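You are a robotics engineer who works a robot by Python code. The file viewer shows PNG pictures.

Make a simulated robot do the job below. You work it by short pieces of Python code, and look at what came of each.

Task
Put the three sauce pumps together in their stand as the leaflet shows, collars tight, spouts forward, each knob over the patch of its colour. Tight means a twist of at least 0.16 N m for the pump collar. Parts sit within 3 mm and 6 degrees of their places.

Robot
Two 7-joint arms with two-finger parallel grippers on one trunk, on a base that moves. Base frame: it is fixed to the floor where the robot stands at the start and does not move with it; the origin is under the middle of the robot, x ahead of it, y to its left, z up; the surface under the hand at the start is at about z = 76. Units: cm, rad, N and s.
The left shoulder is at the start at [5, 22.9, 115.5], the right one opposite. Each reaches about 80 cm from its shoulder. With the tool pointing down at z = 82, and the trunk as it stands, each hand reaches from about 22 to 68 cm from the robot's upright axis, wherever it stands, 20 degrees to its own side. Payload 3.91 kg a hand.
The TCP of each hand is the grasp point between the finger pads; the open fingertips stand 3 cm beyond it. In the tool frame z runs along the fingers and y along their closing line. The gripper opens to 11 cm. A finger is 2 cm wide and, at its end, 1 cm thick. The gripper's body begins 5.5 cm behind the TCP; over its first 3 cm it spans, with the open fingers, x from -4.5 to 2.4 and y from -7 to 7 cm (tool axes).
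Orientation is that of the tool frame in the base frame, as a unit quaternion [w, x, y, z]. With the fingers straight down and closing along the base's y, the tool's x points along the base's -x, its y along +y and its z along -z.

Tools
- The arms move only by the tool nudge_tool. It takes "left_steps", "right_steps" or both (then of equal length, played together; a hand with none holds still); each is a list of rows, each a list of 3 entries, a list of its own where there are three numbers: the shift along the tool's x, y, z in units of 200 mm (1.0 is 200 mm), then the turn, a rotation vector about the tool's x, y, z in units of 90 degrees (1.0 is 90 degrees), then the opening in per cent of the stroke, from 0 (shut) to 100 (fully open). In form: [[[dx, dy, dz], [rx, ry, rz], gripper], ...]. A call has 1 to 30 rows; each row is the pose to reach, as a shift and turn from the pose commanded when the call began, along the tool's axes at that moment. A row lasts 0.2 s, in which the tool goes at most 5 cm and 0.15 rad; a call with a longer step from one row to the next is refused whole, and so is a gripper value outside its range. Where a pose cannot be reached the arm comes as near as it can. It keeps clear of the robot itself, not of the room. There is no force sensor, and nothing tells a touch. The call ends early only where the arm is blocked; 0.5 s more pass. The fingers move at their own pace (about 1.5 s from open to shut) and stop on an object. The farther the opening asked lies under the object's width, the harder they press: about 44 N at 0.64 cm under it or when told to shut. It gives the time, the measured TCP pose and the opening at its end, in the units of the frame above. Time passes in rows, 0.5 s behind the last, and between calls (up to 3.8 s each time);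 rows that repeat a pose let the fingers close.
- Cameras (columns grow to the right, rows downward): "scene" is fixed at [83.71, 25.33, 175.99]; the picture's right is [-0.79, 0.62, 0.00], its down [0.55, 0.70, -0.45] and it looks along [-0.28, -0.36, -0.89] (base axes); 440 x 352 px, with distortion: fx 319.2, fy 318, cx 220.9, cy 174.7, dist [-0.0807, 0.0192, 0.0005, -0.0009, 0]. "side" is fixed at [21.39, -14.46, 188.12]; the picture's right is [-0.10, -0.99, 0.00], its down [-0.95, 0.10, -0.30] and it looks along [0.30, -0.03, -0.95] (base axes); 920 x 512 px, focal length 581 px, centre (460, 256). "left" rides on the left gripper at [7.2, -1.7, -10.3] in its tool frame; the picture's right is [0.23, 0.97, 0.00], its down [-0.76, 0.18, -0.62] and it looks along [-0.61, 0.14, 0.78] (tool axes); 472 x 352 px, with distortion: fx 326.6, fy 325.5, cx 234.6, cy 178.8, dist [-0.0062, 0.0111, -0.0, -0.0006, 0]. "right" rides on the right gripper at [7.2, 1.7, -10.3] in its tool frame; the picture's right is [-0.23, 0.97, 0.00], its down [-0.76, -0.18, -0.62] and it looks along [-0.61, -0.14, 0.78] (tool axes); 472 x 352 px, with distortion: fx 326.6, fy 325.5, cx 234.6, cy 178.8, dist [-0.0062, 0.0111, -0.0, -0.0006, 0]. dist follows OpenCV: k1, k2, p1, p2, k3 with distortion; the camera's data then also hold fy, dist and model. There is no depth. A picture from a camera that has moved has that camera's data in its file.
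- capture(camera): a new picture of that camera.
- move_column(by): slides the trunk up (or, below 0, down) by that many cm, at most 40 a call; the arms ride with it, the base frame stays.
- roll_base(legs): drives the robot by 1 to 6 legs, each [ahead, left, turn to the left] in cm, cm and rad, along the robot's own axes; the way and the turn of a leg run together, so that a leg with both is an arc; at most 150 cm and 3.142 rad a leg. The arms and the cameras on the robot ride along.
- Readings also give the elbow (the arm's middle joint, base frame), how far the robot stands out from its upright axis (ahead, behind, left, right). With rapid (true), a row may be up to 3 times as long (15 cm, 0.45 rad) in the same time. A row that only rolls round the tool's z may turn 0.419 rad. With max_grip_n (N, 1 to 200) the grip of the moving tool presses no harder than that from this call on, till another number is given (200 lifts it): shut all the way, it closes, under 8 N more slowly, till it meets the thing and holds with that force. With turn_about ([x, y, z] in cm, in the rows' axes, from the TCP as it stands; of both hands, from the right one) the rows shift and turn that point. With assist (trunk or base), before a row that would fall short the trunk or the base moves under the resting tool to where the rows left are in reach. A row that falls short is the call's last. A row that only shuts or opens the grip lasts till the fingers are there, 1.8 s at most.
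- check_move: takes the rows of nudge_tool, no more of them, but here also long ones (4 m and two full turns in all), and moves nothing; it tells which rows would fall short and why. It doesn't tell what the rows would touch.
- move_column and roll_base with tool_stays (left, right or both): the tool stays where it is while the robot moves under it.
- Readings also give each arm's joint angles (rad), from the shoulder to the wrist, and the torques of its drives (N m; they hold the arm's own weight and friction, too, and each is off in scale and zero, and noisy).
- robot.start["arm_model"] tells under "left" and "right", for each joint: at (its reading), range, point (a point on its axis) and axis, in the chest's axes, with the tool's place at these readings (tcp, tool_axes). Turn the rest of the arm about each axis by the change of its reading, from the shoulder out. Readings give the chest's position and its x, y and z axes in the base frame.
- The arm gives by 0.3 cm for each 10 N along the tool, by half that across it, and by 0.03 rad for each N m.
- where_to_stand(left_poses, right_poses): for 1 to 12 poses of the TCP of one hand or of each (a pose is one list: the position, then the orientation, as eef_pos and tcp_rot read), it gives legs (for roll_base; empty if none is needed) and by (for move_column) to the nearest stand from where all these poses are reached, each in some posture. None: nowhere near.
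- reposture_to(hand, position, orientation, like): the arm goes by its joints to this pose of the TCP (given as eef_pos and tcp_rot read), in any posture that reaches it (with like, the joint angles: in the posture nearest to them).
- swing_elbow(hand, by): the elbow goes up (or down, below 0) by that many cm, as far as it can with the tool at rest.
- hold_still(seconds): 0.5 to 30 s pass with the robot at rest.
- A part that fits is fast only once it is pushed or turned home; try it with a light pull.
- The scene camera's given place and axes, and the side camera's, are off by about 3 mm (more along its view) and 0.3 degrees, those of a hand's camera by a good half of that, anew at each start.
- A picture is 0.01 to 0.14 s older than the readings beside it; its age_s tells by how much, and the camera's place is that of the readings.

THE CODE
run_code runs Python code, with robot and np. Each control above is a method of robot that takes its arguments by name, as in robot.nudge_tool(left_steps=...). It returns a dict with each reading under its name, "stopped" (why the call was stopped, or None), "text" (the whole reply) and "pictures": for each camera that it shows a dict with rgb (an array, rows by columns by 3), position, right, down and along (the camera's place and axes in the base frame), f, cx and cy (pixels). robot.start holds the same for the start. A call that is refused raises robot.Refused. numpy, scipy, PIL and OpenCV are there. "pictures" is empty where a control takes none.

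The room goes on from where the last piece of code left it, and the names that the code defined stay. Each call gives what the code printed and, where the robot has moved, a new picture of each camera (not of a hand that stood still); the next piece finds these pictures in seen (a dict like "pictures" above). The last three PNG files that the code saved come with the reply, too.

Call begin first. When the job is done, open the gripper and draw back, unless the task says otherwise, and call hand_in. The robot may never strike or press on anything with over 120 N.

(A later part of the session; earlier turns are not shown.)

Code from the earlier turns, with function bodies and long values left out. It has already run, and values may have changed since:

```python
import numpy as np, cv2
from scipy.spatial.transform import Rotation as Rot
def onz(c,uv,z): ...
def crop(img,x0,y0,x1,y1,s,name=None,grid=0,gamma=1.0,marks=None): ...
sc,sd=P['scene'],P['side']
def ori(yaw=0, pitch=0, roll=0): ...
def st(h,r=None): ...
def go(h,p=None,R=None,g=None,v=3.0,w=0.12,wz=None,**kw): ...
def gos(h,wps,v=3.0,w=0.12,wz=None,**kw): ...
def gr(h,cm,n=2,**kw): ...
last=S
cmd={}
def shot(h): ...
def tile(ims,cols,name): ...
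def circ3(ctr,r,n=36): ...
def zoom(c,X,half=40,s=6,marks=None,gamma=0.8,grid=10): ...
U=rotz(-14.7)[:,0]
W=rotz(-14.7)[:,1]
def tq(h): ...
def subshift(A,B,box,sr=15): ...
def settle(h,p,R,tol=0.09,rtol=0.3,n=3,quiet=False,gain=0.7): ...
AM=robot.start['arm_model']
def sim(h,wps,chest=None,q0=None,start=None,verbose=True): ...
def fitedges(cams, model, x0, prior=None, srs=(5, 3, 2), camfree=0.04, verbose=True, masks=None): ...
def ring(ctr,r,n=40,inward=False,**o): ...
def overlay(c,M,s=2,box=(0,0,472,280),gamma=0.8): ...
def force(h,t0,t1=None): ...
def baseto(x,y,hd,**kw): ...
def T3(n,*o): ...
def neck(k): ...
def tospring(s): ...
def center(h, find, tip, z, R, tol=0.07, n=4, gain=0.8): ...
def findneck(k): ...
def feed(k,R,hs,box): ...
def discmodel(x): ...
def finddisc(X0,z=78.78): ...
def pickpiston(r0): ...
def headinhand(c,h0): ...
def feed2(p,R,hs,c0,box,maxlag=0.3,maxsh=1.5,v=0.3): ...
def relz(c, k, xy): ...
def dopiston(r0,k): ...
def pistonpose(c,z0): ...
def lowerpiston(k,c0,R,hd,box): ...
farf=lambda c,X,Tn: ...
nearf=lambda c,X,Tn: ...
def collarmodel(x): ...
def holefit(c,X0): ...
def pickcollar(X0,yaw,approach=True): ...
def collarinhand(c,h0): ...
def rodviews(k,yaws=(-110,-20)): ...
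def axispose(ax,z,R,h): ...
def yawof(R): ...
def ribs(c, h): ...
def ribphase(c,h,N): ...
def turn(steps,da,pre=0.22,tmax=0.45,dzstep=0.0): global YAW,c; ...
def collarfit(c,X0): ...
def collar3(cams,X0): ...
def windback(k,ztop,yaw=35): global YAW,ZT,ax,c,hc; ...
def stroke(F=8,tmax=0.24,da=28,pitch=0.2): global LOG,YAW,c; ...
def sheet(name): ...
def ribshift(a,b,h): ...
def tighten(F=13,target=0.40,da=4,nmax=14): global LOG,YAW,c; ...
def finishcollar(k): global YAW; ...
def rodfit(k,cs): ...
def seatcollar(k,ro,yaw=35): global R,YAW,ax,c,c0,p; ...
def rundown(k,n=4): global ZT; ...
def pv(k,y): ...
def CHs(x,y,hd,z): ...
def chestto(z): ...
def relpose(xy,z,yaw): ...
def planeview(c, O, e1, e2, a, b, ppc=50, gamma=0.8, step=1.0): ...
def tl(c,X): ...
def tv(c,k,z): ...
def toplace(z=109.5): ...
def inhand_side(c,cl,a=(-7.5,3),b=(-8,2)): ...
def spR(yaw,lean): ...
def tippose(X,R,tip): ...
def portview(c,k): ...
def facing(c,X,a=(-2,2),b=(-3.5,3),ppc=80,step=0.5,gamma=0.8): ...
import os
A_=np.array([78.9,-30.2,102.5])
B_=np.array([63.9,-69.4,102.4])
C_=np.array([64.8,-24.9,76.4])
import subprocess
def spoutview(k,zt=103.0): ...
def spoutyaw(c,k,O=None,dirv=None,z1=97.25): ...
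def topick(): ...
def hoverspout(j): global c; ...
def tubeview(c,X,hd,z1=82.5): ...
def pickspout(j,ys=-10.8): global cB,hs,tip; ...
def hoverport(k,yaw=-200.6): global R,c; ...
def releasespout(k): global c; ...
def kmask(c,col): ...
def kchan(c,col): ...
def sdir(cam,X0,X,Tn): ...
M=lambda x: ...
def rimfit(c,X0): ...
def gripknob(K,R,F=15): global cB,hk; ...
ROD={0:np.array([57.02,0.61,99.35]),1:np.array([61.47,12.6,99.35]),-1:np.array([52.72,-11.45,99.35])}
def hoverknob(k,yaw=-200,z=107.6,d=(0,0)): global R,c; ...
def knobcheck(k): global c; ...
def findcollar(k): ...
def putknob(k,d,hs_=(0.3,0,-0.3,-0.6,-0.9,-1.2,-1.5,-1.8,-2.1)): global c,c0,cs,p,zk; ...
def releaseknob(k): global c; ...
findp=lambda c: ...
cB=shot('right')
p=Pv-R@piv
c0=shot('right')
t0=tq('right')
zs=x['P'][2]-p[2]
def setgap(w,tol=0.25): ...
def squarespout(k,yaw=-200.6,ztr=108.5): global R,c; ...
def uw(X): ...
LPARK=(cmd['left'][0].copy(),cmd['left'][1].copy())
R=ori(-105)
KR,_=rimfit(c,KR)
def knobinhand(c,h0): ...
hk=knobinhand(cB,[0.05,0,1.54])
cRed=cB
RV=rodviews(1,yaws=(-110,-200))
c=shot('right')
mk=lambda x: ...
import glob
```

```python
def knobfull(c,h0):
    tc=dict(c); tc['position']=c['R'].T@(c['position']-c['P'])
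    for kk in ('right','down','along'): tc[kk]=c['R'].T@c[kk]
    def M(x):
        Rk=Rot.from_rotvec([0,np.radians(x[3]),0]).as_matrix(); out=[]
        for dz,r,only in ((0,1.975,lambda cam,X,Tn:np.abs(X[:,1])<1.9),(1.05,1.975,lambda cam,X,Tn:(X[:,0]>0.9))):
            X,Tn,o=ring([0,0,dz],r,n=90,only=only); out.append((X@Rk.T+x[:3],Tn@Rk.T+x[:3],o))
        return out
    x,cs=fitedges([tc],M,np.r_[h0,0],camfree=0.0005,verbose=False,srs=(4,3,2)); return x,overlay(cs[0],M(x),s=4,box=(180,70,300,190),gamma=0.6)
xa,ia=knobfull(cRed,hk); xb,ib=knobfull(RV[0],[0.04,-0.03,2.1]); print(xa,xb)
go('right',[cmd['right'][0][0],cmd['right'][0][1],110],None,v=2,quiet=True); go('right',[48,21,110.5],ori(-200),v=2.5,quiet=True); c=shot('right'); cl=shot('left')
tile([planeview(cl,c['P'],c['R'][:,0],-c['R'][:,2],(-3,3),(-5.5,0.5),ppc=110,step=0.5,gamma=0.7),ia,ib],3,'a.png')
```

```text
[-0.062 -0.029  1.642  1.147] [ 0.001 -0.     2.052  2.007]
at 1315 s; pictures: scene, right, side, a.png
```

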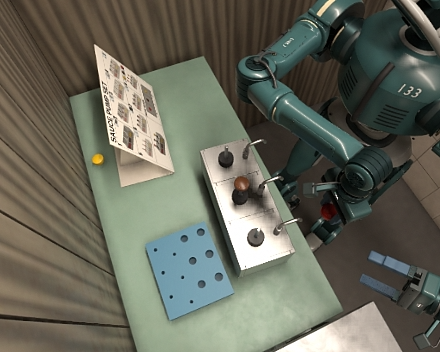

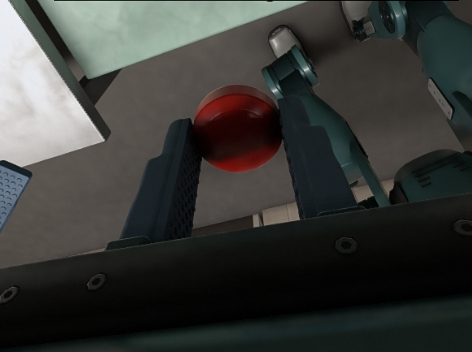

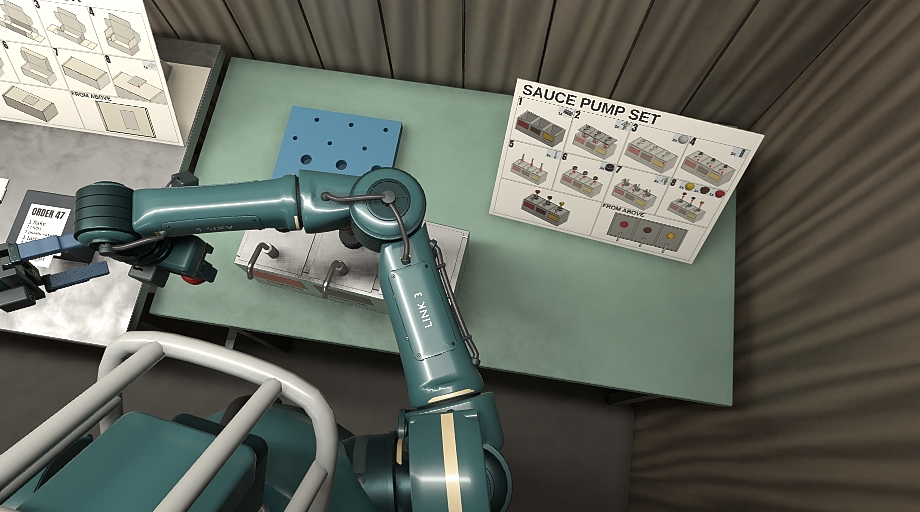

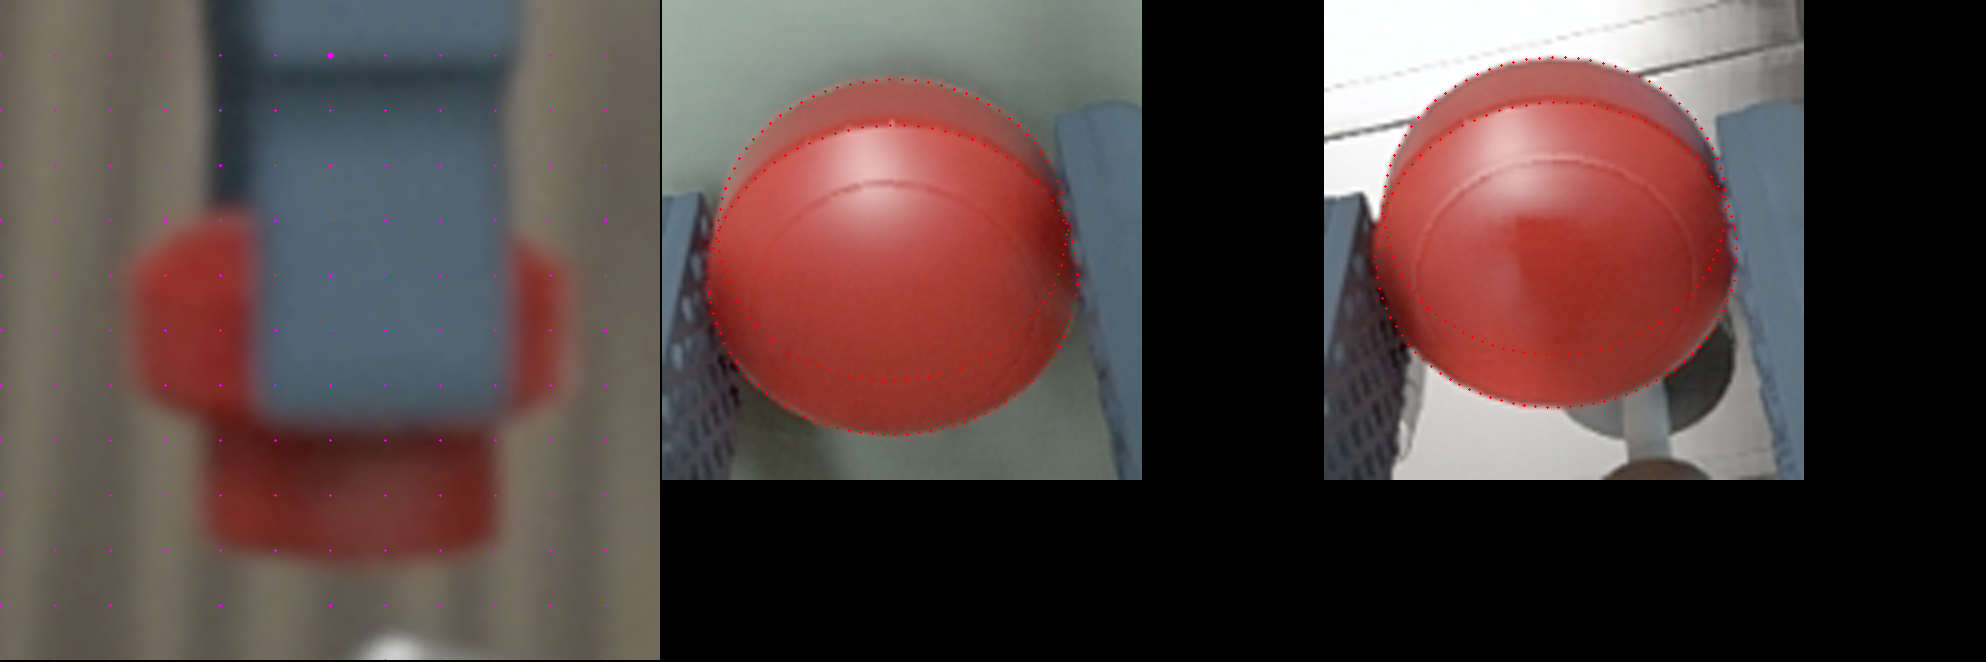

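```python
hk=np.array([0.05,-0.02,2.05]); ROD[1][:2]=[61.43,12.63]; KBX=(196,82,282,165)
go('right',[60,13,110],ori(-200),v=2.5,quiet=True)
tile(hoverknob(1,z=108.2),2,'a.png')
```

```text
settle 2 err [ 0.02 -0.13 -0.03] [ 0.1  -0.15  0.11]
hub [ 61.46  12.51 103.62] collar [61.45 12.66 93.5 ] off [-0.    0.15]
at 1319 s; pictures: scene, right, side, a.png
```

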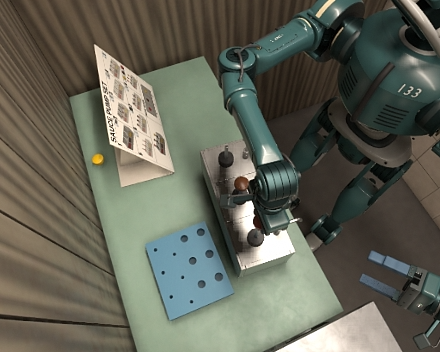

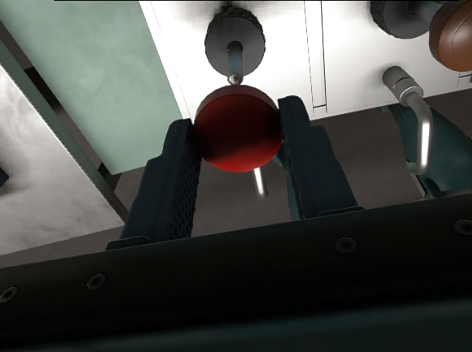

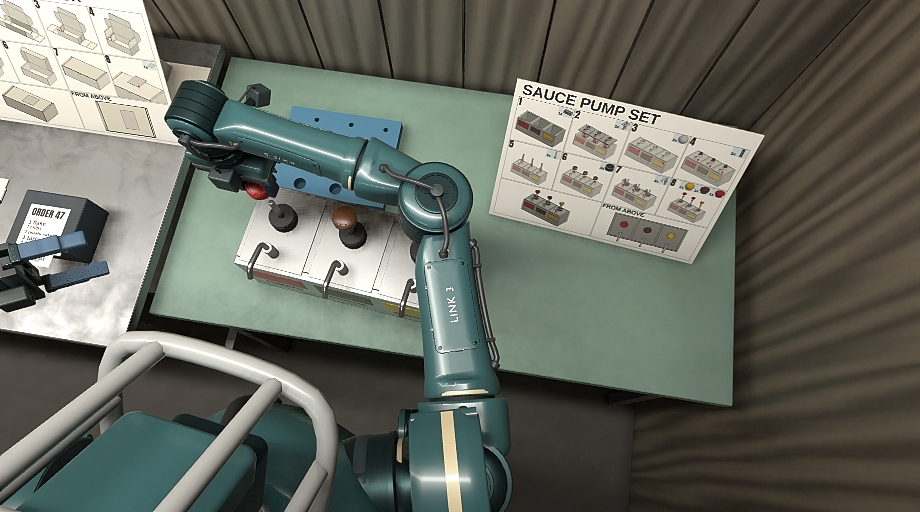

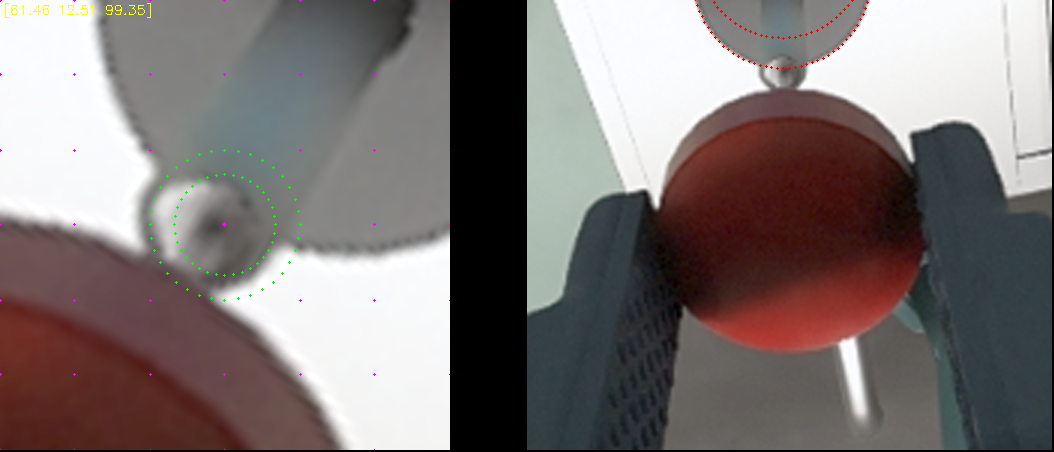

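```python
putknob(1,(-0.02,0.14))
```

```text
centre 0 off [-0.01 -0.01 -0.01] fit 0.1 rot [-0.1  0.1 -0.1]
+0.30 z 104.17 err [ 0.09  0.   -0.03] F [-0.8  1.   1.1] shift [-0.1  0.3] gap 3.83
+0.00 z 103.79 err [-0.02 -0.2  -0.11] F [-0.3  0.6 -0.2] shift [-0.1  0.2] gap 3.83
-0.30 z 103.55 err [ 0.08 -0.15 -0.05] F [0.1 0.5 0. ] shift [-0.1  0.2] gap 3.83
-0.60 z 103.23 err [-0.05 -0.02 -0.07] F [-0.   0.  -0.3] shift [-0.1  0.2] gap 3.83
-0.90 z 103.02 err [-0.07 -0.11  0.02] F [ 0.1  0.6 -0.6] shift [-0.2  0.2] gap 3.83
-1.20 z 102.89 err [ 0.   -0.09  0.19] F [1.  0.7 2.7] shift [-0.2  0.2] gap 3.83
-1.50 z 102.87 err [ 0.03 -0.07  0.47] F [-0.  -0.4 11.1] shift [-0.2  0.1] gap 3.83
depth 1.03
at 1324 s; pictures: scene, right, side, a.png
```

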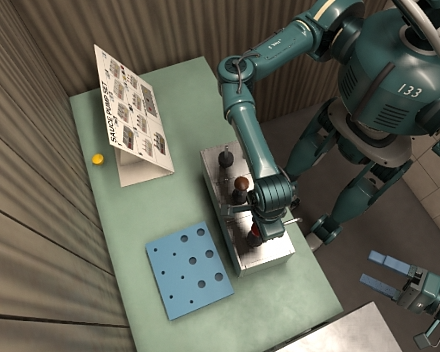

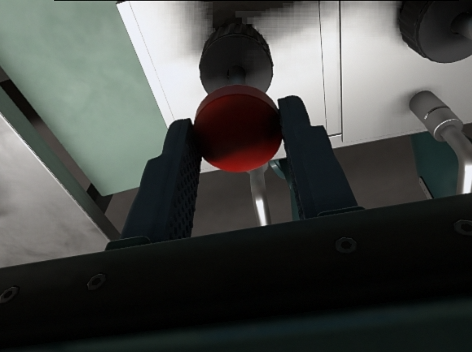

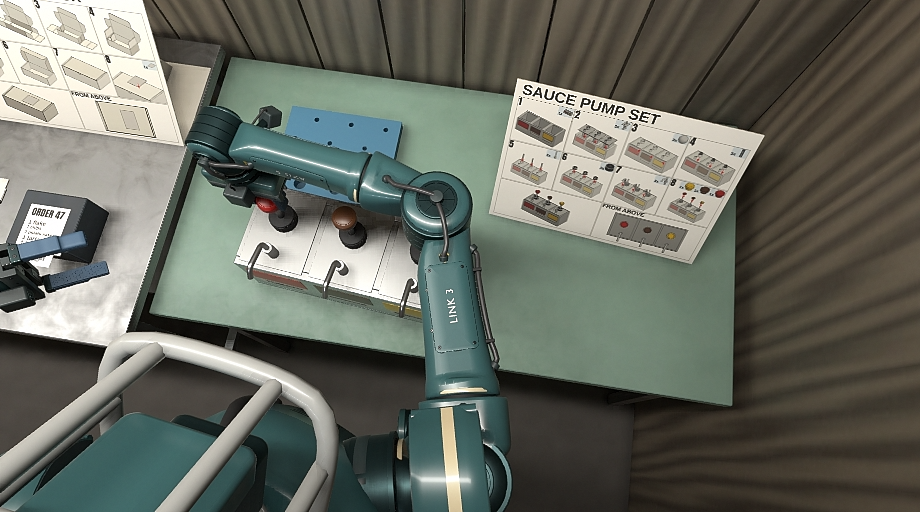

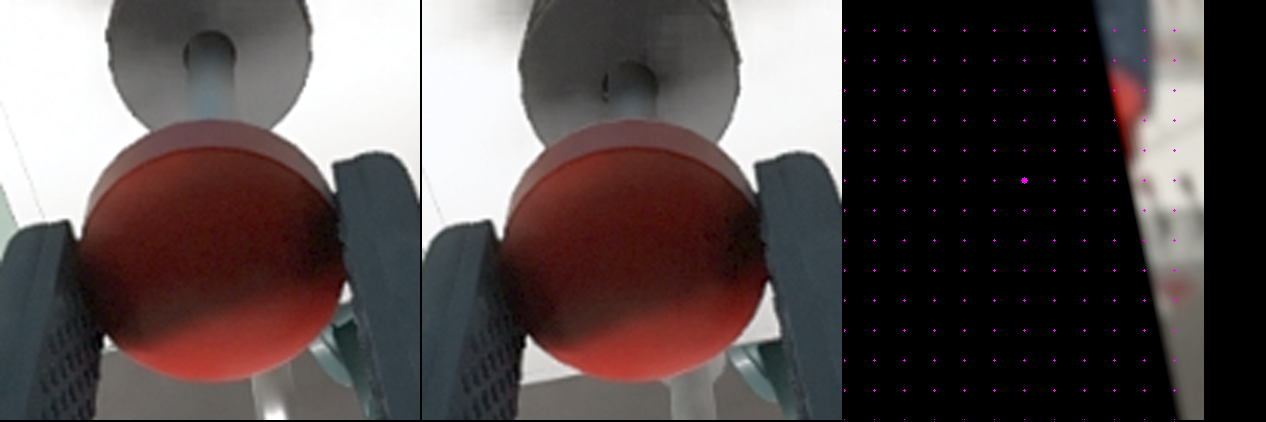

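```python
go('left',LPARK[0]+[6,1,-1],None,v=2,quiet=True)
def pressknob(k,Fmax=28):
    global c,t0,zs
    gr('right',0,n=3,max_grip_n=32,quiet=True); zs=c['P'][2]
    go('right',[p[0],p[1],zs],R,v=0.3,quiet=True); t0=tq('right')
    for dz in (-0.4,-0.7,-1.0,-1.2,-1.4,-1.6):
        go('right',[p[0],p[1],zs+dz],R,v=0.25,quiet=True); x=shot('right'); F=force('right',t0)
        print(dz,'z',x['P'][2].round(2),'err',(x['P']-cmd['right'][0]).round(2),'F',F.round(1),'shift',subshift(c0,x,KBX).round(1))
        if F[2]>Fmax: break
    robot.hold_still(seconds=0.5); cls=[]; cs5=[]
    for dz in (0,0.5,1.0,1.4,1.8):
        go('right',[p[0],p[1],zs+dz],R,v=0.25,quiet=True); x=shot('right'); cs5.append(x); cls.append(shot('left')); F=force('right',t0)
        print(dz,'z',x['P'][2].round(2),'err',(x['P']-cmd['right'][0]).round(2),'F',F.round(1),'shift',subshift(c0,x,KBX).round(1))
        if F[2]<-6: break
    tile([zoom(x,[ROD[k][0],ROD[k][1],94.5],half=30,s=6,gamma=0.5,grid=0) for x in cs5]+[facing(cl,ROD[k],a=(-3,3),b=(-3,4),ppc=60,gamma=0.7,step=0) for cl in cls],len(cls),'a.png')
pressknob(1)
```

```text
-0.4 z 102.81 err [-0.03 -0.1   0.34] F [-1.3 -2.   9.1] shift [-0.2  0.1]
-0.7 z 102.81 err [-0.02 -0.11  0.63] F [-1.6 -0.5 14.7] shift [-0.2  0.1]
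-1.0 z 102.81 err [ 0.01 -0.1   0.93] F [-1.7 -1.4 18.4] shift [-0.2  0.2]
-1.2 z 102.79 err [ 0.01 -0.07  1.11] F [-1.8 -2.5 22.9] shift [-0.2  0.2]
-1.4 z 102.78 err [ 0.03 -0.07  1.31] F [-2.  -2.1 28.1] shift [-0.2  0.2]
0 z 102.76 err [ 0.07 -0.09 -0.11] F [ 0.   0.  -0.7] shift [-0.2  0.2]
0.5 z 103.36 err [ 0.02 -0.13 -0.01] F [ 0.  -0.3 -1.8] shift [-0.2  0.2]
1.0 z 103.8 err [ 0.08 -0.12 -0.07] F [ 0.4 -0.5 -1.7] shift [-0.1  0.2]
1.4 z 104.12 err [-0.04 -0.06 -0.16] F [ 0.4 -0.6 -2. ] shift [-0.1  0.4]
1.8 z 104.64 err [ 0.06 -0.11 -0.04] F [ 0.  -0.4 -2.1] shift [0.  0.2]
at 1335 s; pictures: scene, right, left, side, a.png
```

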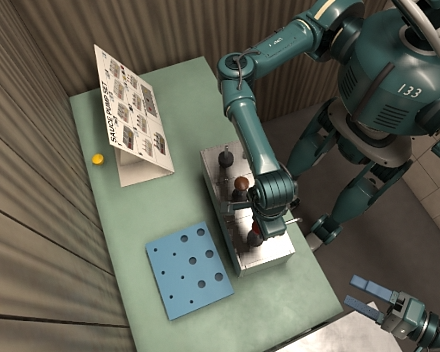

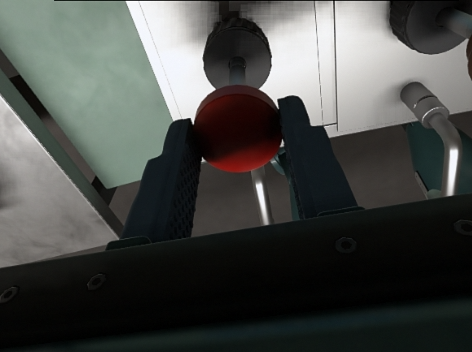

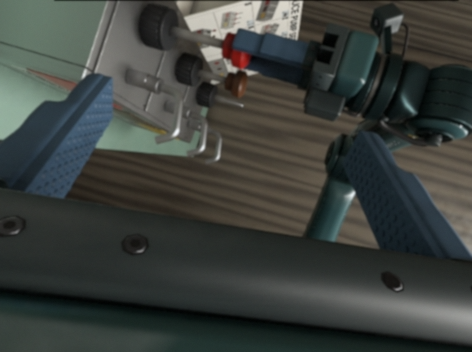

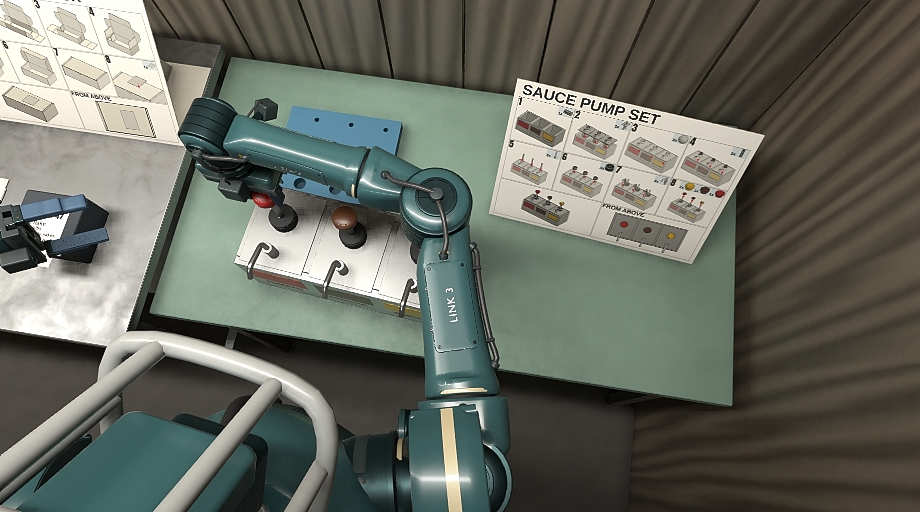

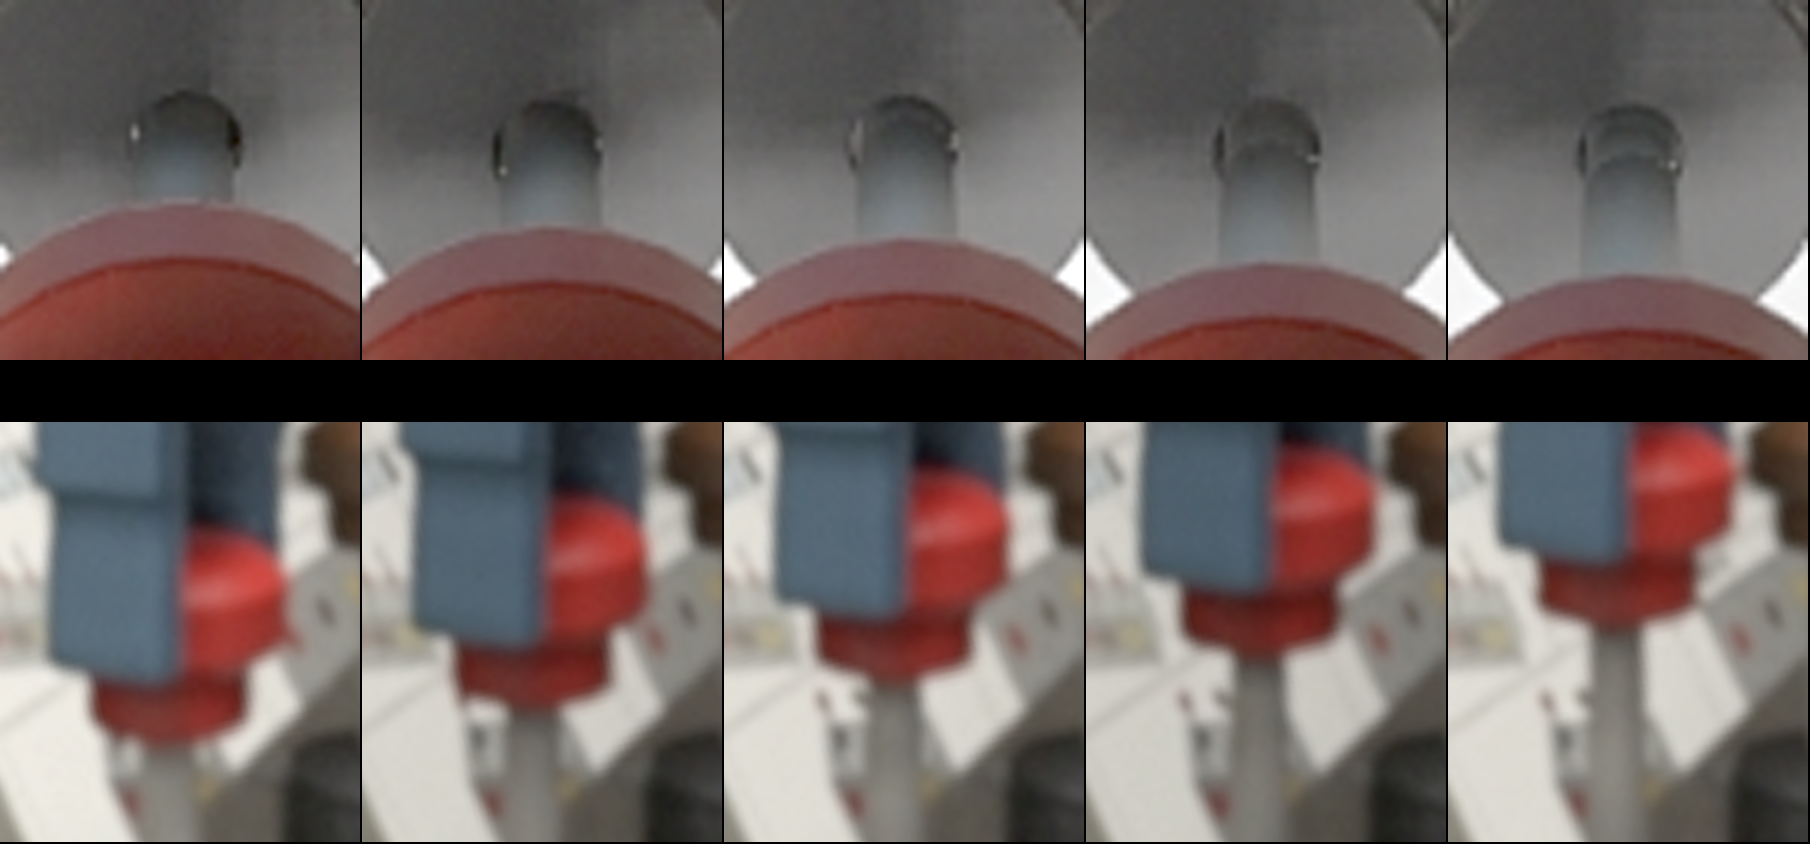

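```python
cs6=feed2(p,R,[zs-zk+d for d in (1.1,0.5,0.1,-0.15,-0.35)],c0,KBX,maxlag=0.3,maxsh=1.5); c=cs6[-1]; print('depth',round(zk-c['P'][2],2))
if zk-c['P'][2]>0.95: releaseknob(1)
st('right')
for i,(c_,uv) in enumerate([(sc,(97.5,159))]): 
    Y=onz(c_,uv,78.3); print(Y,uw(Y))
```

```text
+0.07 z 103.95 err [-0.09 -0.12 -0.03] F [-0.2  0.2  2. ] shift [-0.1  0.3] gap 3.82
-0.53 z 103.37 err [ 0.15 -0.13 -0.01] F [-0.4 -0.   1.8] shift [-0.1  0.2] gap 3.82
-0.93 z 102.95 err [ 0.08 -0.1  -0.03] F [-0.2 -0.2  1.5] shift [-0.2  0.2] gap 3.82
-1.18 z 102.81 err [ 0.06 -0.05  0.09] F [ 0.  -0.5  3.4] shift [-0.2  0.2] gap 3.82
-1.38 z 102.80 err [ 0.05 -0.05  0.28] F [-0.8 -0.7  9.9] shift [-0.2  0.2] gap 3.82
depth 1.1
right t 1341.7 p [ 61.33  12.78 108.61] err [-0.03  0.01 -0.04] rerr [ 0.1 -0.4 -0. ] gap 6.52 q [1.634, 0.04, -1.471, 1.215, -1.553, 1.684, 1.529] 
[ 83.932 -45.658  78.3  ] [ 92.8 -22.9]
at 1342 s; pictures: scene, right, side, a.png
```

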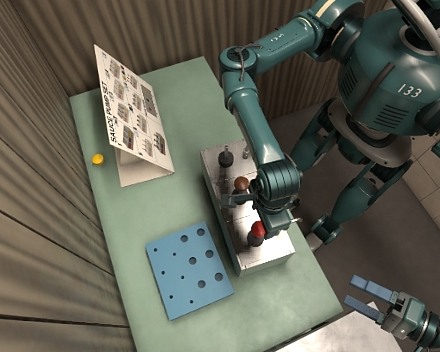

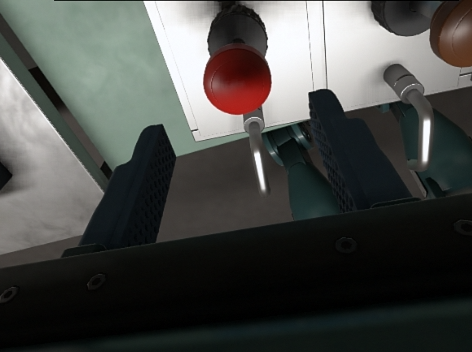

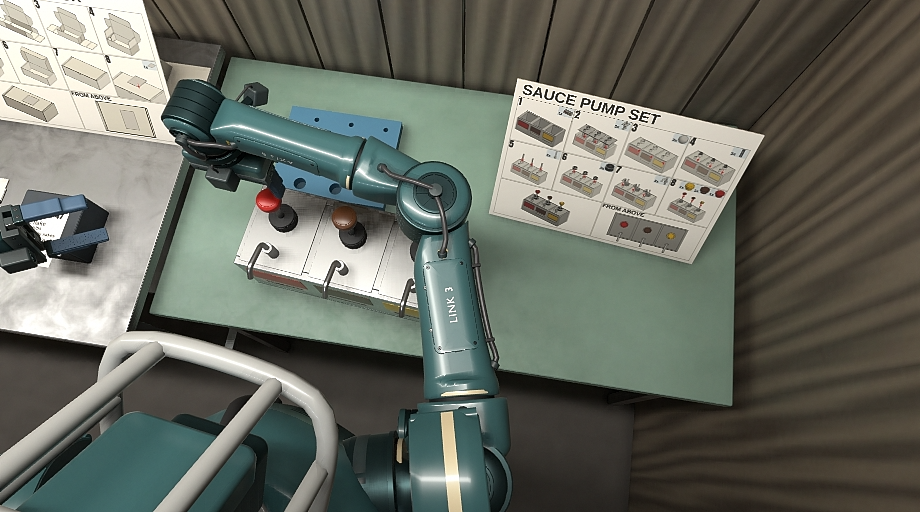

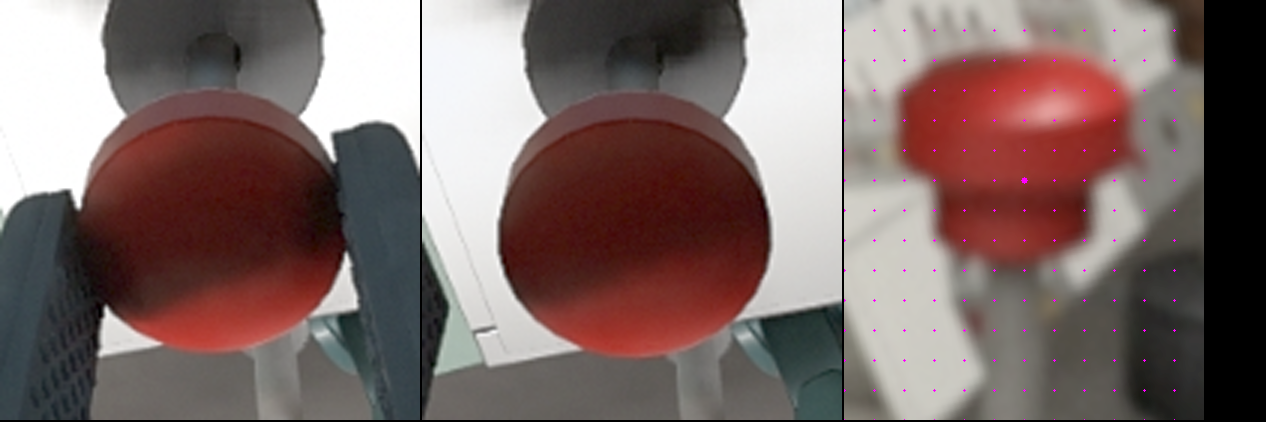

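```python
gr('right',11,n=2,max_grip_n=20,quiet=True); go('left',*LPARK,v=2,quiet=True)
wps=[(np.array([64,10,109.]),ori(-170)),(np.array([70,0,109.]),ori(-100)),(np.array([75,-8,106.]),ori(-80,20)),(np.array([77,-12,98.]),ori(-80,30))]
sim('right',wps)
gos('right',wps[:3],v=3,w=0.14); YV=[shot('right')]; go('right',*wps[3],v=2,quiet=True); YV.append(shot('right')); st('right')
tile([crop(x['rgb'],0,0,472,260,2,grid=20,gamma=0.7) for x in YV],2,'a.png')
```

```text
q [ 1.64  0.07 -1.47  1.14 -1.55  1.7   0.9 ] worst 0.0 elbow [ 48.  -15.2 124.2] wrist [ 64.  10. 128.]
q [ 1.64  0.22 -1.47  1.01 -1.58  1.7  -0.61] worst 0.0 elbow [ 47.6 -19.7 124.1] wrist [ 70.  -0. 128.]
q [ 1.64  0.13 -1.67  0.73 -1.77  1.7  -1.17] worst 0.01 elbow [ 48.  -16.9 123.9] wrist [ 73.9  -1.6 123.9]
q [ 1.5   0.04 -1.8   0.51 -1.9   1.56 -1.24] worst 0.02 elbow [ 48.  -14.1 119.3] wrist [ 75.3  -2.7 114.5]
right t 1348.2 p [ 74.91  -7.98 106.22] err [-0.09  0.02  0.22] rerr [-0.1 -0.   0.1] gap 11.02 q [1.648, 0.133, -1.679, 0.74, -1.77, 1.705, -1.162] 
right t 1349.5 p [ 76.95 -12.02  98.02] err [-0.05 -0.02  0.02] rerr [ 0.1 -0.1  0. ] gap 11.02 q [1.503, 0.042, -1.805, 0.517, -1.894, 1.562, -1.229]
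at 1349 s; pictures: scene, right, left, side, a.png
```

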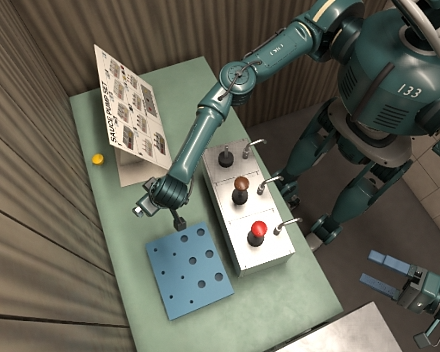

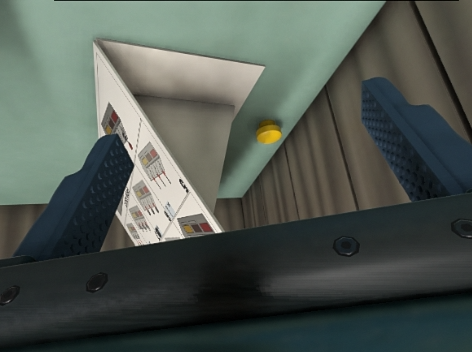

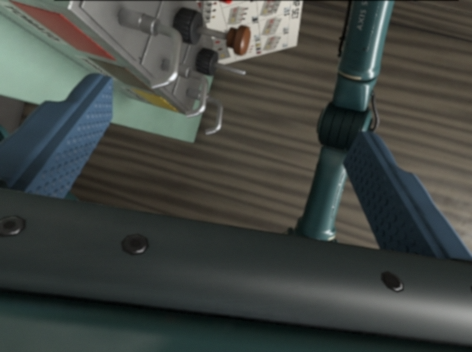

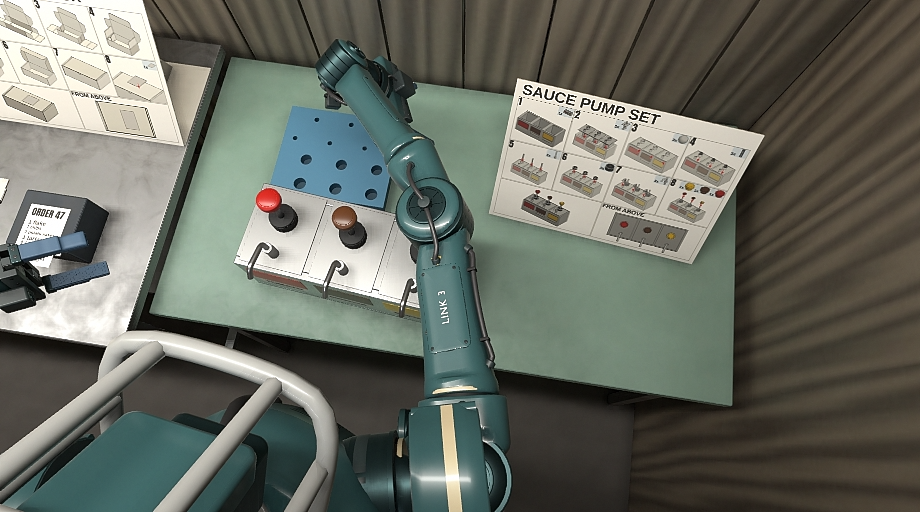

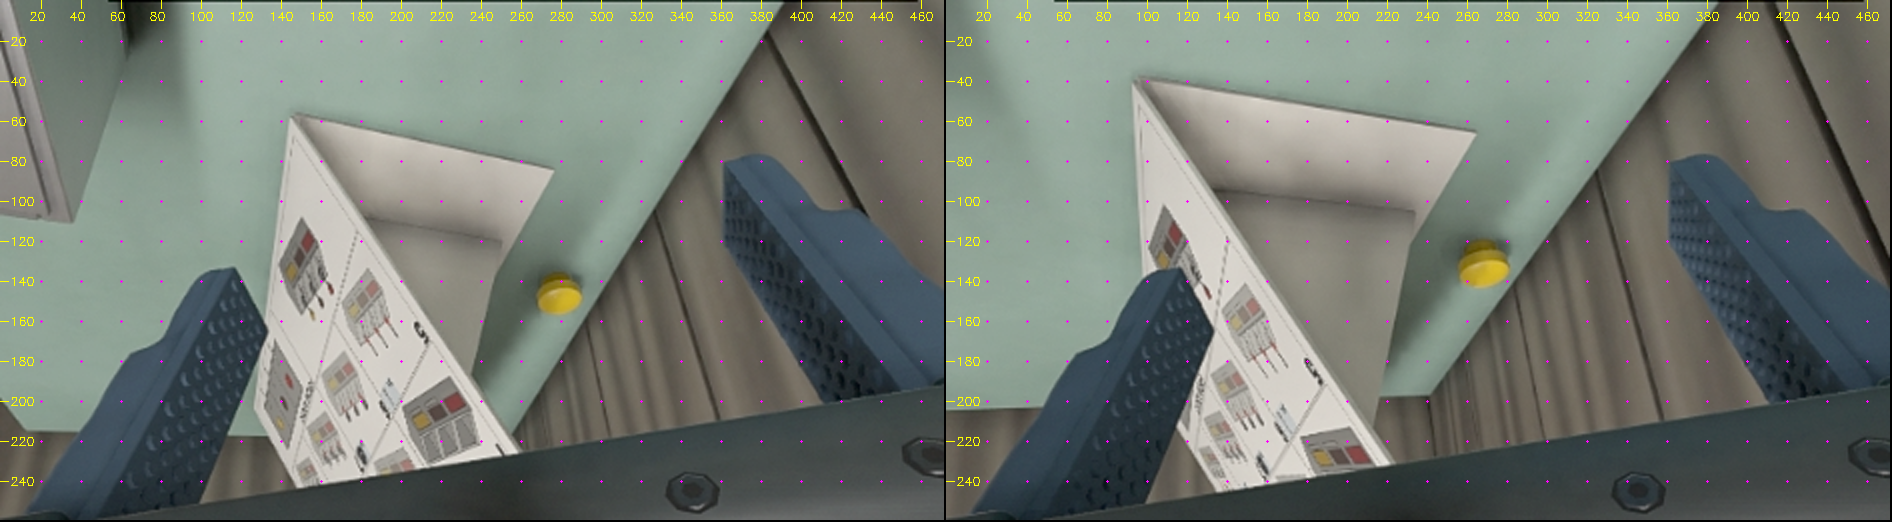

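```python
def uwz(X): return np.round([X@U,X@W,X[2]],1)
def fromuw(u,w,z): return u*U+w*W+[0,0,z]
print(U,W)
for nm,a,b,z in (('base back-left',(276.5,85),(265,66),76.3),('wedge bl',(250,120.5),(234,105.5),76.3),('front-left',(145,57),(94,38),76.3),('knob',(279,147.5),(268.5,134),78.5)):
    print(nm,uwz(onz(YV[0],a,z)),uwz(onz(YV[1],b,z)))
print('table back edge',[uwz(onz(YV[0],p_,76)) for p_ in ((390,2),(330,98),(256,215))],[uwz(onz(YV[1],p_,76)) for p_ in ((386,2),(241,196))])
KY,_=rimfit(YV[1],onz(YV[1],(268.5,134),78.49)); print(KY,uwz(KY),rimfit(YV[0],KY)[0])
print('top',uwz(A_),uwz(B_),uwz(C_))
# wedge back edge: intersect rays with the plane w=const of its bottom corner
def onw(c,uv,w):
    P0=c['position']; P1=onz(c,uv,76); t=(w-P0@W)/((P1-P0)@W); return P0+t*(P1-P0)
wb=onz(YV[1],(234,105.5),76.3)@W
print([uwz(onw(YV[0],(236,184),wb)),uwz(onw(YV[1],(214,210),wb))])
scn=robot.capture(camera='scene')['pictures']['scene']; s2=dict(sc); s2['rgb']=scn['rgb']
tile([crop(s2['rgb'],0,0,200,240,4,grid=20,gamma=0.7),crop(sd['rgb'],150,0,800,200,1.6,grid=50,gamma=0.6)],2,'a.png')
```

```text
[ 0.967 -0.254 -0.   ] [0.254 0.967 0.   ]
base back-left [87.8 -9.9 76.3] [88.  -9.9 76.3]
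wedge bl [ 85.8 -18.1  76.3] [ 86.  -18.2  76.3]
front-left [68.8 -7.9 76.3] [69.  -7.8 76.3]
knob [ 92.  -22.   78.5] [ 92.2 -22.2  78.5]
table back edge [array([97.5,  4.4, 76. ]), array([ 97.5, -11.5,  76. ]), array([ 97.2, -54.8,  76. ])] [array([97.8,  0.1, 76. ]), array([ 97.1, -57.6,  76. ])]
[ 83.658 -45.765  78.49 ] [ 92.5 -23.   78.5] [ 83.57  -45.456  78.49 ]
top [ 84.   -9.2 102.5] [ 79.4 -50.9 102.4] [69.  -7.6 76.4]
[array([ 82.4, -18.2,  89. ]), array([ 81.7, -18.2,  91.7])]
at 1349 s; pictures: none, as the robot has not moved
```

```python
print(subprocess.run("grep -h -A18 'def fk' lib*.py | head -24; grep -h -A22 'def ik' lib*.py | head -30; grep -h -A12 'def sim' lib*.py | head -16; grep -h -A10 'def baseto' lib*.py | head -14; grep -h -A16 'def path' lib*.py | head -20;grep -h -A14 'def play' lib*.py | head -20",shell=True,capture_output=True,text=True).stdout)
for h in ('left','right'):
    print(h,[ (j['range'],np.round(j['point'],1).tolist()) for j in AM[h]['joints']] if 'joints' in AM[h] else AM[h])
KY=fromuw(92.4,-22.7,78.49)
from scipy.spatial.transform import Rotation as Rot
def quat(R): q=Rot.from_matrix(R).as_quat(); return [float(q[3]),float(q[0]),float(q[1]),float(q[2])]
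for h in ('left','right'):
  for psi,th in ((15,45),(20,60),(0,0)):
    R_=ori(-104.7+psi,th,180 if th else 0); P_=KY+[0,0,-0.3]-1.8*R_[:,2]
    r=robot.where_to_stand(**{h+'_poses':[list(map(float,P_))+quat(R_)]}); print(h,psi,th,r['text'])
```

```text
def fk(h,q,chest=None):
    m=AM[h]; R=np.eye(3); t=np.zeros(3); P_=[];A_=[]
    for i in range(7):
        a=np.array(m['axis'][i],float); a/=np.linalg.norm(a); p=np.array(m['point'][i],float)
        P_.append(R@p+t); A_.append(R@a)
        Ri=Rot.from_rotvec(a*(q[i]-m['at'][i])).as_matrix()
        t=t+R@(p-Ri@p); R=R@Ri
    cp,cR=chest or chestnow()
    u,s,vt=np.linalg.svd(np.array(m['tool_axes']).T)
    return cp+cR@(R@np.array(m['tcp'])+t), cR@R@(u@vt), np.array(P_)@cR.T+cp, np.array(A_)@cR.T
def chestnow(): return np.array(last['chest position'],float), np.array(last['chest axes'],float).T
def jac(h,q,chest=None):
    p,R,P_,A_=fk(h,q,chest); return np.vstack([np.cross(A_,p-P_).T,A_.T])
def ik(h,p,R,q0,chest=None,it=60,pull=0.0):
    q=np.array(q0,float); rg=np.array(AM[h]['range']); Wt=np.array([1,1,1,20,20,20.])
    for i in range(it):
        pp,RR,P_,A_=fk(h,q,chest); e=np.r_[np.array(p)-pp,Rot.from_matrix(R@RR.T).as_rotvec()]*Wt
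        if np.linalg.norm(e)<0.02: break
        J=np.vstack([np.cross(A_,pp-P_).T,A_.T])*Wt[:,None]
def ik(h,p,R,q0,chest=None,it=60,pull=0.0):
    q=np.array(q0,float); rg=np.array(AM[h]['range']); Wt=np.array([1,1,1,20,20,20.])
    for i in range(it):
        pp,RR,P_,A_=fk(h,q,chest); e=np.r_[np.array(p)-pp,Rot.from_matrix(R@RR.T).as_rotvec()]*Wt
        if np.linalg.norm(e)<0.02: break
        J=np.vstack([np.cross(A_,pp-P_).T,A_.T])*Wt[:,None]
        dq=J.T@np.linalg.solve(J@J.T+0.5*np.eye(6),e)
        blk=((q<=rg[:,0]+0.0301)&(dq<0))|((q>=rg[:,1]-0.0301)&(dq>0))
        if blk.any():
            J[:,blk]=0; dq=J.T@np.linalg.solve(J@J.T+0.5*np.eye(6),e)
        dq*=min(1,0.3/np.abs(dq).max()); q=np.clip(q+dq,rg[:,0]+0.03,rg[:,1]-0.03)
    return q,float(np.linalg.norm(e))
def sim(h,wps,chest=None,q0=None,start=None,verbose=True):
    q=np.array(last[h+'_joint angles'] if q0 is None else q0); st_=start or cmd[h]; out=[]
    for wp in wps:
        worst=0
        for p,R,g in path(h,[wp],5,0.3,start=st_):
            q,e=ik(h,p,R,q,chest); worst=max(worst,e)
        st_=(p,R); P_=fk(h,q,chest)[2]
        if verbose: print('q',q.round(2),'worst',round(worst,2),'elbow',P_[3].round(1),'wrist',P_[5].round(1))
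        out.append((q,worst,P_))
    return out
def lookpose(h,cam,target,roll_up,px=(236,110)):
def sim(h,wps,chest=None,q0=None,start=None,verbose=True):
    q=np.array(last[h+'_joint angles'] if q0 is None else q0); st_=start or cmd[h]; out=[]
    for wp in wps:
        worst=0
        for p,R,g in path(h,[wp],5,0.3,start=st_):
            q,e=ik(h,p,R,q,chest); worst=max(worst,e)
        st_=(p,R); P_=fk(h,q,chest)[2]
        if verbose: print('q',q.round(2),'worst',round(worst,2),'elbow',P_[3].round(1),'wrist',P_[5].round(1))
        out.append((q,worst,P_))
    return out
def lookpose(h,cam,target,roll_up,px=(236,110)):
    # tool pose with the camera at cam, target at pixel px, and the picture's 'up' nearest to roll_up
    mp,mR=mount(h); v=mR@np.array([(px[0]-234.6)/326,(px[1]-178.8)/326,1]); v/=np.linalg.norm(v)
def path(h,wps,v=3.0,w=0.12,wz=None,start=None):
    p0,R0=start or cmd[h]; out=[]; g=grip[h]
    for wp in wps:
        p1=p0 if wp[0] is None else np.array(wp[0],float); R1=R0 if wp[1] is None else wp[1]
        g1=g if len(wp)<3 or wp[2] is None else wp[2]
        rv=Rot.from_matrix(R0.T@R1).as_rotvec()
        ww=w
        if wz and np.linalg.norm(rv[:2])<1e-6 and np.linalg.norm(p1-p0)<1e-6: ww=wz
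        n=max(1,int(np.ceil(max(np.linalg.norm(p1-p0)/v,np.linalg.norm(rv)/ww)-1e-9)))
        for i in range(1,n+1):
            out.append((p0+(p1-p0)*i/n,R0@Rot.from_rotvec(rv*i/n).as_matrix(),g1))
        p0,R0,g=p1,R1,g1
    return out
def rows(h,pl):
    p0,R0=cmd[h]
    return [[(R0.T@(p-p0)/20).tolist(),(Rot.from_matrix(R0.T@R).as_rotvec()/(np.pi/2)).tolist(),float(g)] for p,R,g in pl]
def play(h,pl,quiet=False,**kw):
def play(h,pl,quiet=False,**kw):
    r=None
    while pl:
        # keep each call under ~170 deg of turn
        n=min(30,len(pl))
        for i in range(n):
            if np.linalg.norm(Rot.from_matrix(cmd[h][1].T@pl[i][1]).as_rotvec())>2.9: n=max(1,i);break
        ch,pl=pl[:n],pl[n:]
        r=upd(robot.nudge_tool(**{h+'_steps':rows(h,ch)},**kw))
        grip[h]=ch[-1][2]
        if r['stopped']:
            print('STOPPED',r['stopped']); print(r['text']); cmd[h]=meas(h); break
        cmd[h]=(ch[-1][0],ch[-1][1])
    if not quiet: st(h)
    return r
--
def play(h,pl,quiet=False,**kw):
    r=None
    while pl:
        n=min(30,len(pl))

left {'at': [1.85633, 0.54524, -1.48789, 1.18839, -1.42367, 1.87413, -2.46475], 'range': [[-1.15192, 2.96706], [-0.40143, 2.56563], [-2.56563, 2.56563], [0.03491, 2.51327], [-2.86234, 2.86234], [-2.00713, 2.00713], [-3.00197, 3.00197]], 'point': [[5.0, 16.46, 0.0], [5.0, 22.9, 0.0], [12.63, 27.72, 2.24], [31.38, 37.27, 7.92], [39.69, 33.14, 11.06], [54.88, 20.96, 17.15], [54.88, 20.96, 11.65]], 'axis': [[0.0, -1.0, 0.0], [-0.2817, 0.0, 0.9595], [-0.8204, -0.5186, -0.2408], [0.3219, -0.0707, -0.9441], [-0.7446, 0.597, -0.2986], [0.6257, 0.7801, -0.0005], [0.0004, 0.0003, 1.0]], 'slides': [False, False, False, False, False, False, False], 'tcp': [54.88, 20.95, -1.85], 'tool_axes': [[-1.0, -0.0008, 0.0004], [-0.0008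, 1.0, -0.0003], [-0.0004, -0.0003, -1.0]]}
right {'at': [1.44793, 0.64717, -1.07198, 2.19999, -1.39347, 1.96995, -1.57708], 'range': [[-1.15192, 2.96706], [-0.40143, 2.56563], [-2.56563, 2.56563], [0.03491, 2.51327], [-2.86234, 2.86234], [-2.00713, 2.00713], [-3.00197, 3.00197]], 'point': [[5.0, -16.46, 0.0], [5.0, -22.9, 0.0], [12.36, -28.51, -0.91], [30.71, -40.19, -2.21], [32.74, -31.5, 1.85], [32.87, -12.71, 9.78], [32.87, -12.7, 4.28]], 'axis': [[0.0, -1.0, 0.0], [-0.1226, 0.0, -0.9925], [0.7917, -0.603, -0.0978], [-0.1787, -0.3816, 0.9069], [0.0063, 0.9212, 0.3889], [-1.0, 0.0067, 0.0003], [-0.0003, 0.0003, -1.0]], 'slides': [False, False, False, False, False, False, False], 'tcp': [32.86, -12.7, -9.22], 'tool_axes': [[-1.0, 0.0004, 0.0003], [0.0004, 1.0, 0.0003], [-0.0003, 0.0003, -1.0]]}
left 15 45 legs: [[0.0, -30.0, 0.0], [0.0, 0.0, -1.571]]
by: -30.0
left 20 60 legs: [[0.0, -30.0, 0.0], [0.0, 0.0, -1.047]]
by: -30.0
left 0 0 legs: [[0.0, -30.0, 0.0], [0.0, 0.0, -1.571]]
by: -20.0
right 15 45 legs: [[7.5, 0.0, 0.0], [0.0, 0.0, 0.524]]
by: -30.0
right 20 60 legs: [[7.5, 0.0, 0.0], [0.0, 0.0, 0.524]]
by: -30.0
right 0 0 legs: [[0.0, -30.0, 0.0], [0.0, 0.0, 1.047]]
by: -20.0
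at 1349 s; pictures: scene, side
```

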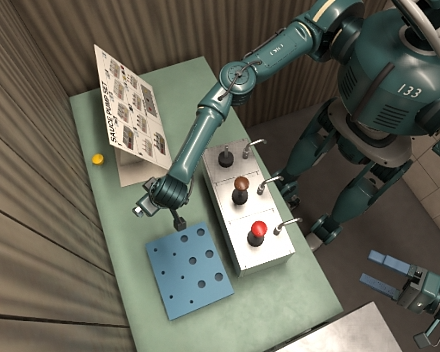

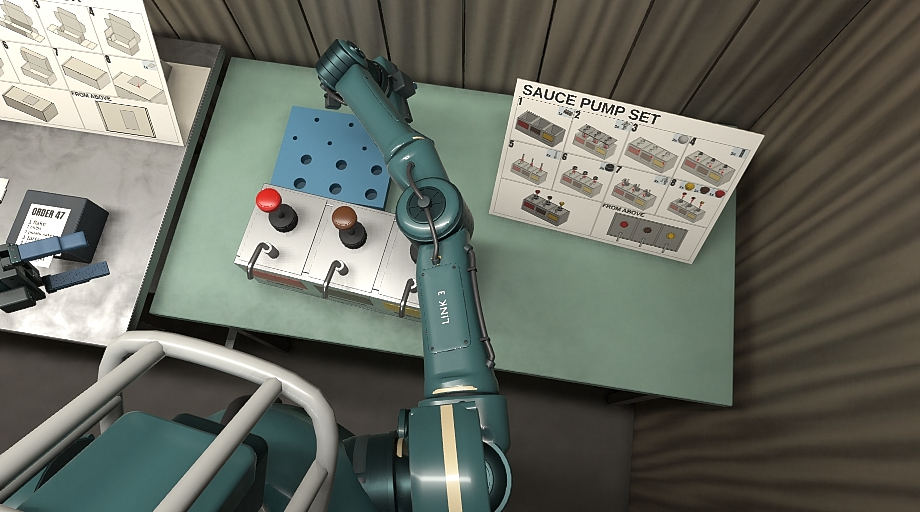

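```python
def planline(c,uv):
    P0=c['position']; P1=onz(c,uv,60); return np.array([P0@U,P0@W]),np.array([(P1-P0)@U,(P1-P0)@W])
def atu(c,uv,us=(98,100,102)):
    p0,d=planline(c,uv); return [round(float(p0[1]+d[1]*(u-p0[0])/d[0]),1) for u in us]
for nm,c_,uvs in (('Y0',YV[0],[(385,20),(410,62),(328,110),(357,205),(294,165),(299,205)]),('Y1',YV[1],[(419,8),(445,60),(327,92),(350,185),(284,145),(298,203)]),('side',sd,[(311,5),(321,62),(390,5),(393,72),(465,5),(463,80),(542,5),(533,78),(617,5),(603,85),(695,5),(672,95)])):
    for uv in uvs: print(nm,uv,atu(c_,uv))
for h in ('left','right'):
  for u_ in (94,98,102,106,110):
    R_=ori(-14.7,0,0); P_=fromuw(u_,-5,85)
    r=robot.where_to_stand(**{h+'_poses':[list(map(float,P_))+quat(R_)]}); t=r['text'].replace('\n',' ')
    lg=r.get('legs'); x,y,hd=last['robot x, y, heading']
    if lg:
        for a,b,d in lg: x,y,hd=x+a*np.cos(hd)-b*np.sin(hd),y+a*np.sin(hd)+b*np.cos(hd),hd+d
    print(h,u_,t,uw([x,y,0]),round(np.degrees(hd)+14.7))
```

```text
Y0 (385, 20) [2.4, 1.0, -0.5]
Y0 (410, 62) [2.6, 1.2, -0.2]
Y0 (328, 110) [-13.6, -16.2, -18.9]
Y0 (357, 205) [-13.7, -16.3, -19.0]
Y0 (294, 165) [-29.2, -33.0, -36.9]
Y0 (299, 205) [-30.6, -34.5, -38.5]
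Y1 (419, 8) [2.7, 1.3, -0.1]
Y1 (445, 60) [2.9, 1.5, 0.2]
Y1 (327, 92) [-13.3, -16.0, -18.7]
Y1 (350, 185) [-13.7, -16.4, -19.2]
Y1 (284, 145) [-29.4, -33.5, -37.5]
Y1 (298, 203) [-28.4, -32.4, -36.4]
side (311, 5) [31.9, 33.0, 34.1]
side (321, 62) [34.2, 35.3, 36.5]
side (390, 5) [16.2, 16.8, 17.5]
side (393, 72) [18.0, 18.7, 19.4]
side (465, 5) [2.1, 2.4, 2.7]
side (463, 80) [2.4, 2.7, 3.0]
side (542, 5) [-11.5, -11.6, -11.7]
side (533, 78) [-12.5, -12.6, -12.7]
side (617, 5) [-24.0, -24.5, -24.9]
side (603, 85) [-27.0, -27.5, -28.0]
side (695, 5) [-36.4, -37.1, -37.9]
side (672, 95) [-41.3, -42.2, -43.1]
left 94 legs: [[112.5, -52.5, 0.0]] by: 0.0 [131.7 -11.6] 15
left 98 legs: [[112.5, -52.5, 0.0]] by: 0.0 [131.7 -11.6] 15
left 102 legs: [[112.5, -52.5, 0.0]] by: 0.0 [131.7 -11.6] 15
left 106 legs: [[112.5, -52.5, 0.0]] by: 0.0 [131.7 -11.6] 15
left 110 legs: [[112.5, -52.5, 0.0]] by: 0.0 [131.7 -11.6] 15
right 94 legs: [[7.5, 0.0, 0.0], [0.0, 0.0, 0.524]] by: -20.0 [16.8 12.4] 45
right 98 legs: [[120.0, -30.0, 0.0]] by: 0.0 [133.3  12.1] 15
right 102 legs: [[120.0, -30.0, 0.0]] by: 0.0 [133.3  12.1] 15
right 106 legs: [[120.0, -30.0, 0.0]] by: 0.0 [133.3  12.1] 15
right 110 legs: [[120.0, -30.0, 0.0]] by: 0.0 [133.3  12.1] 15
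at 1349 s; pictures: scene, side
```

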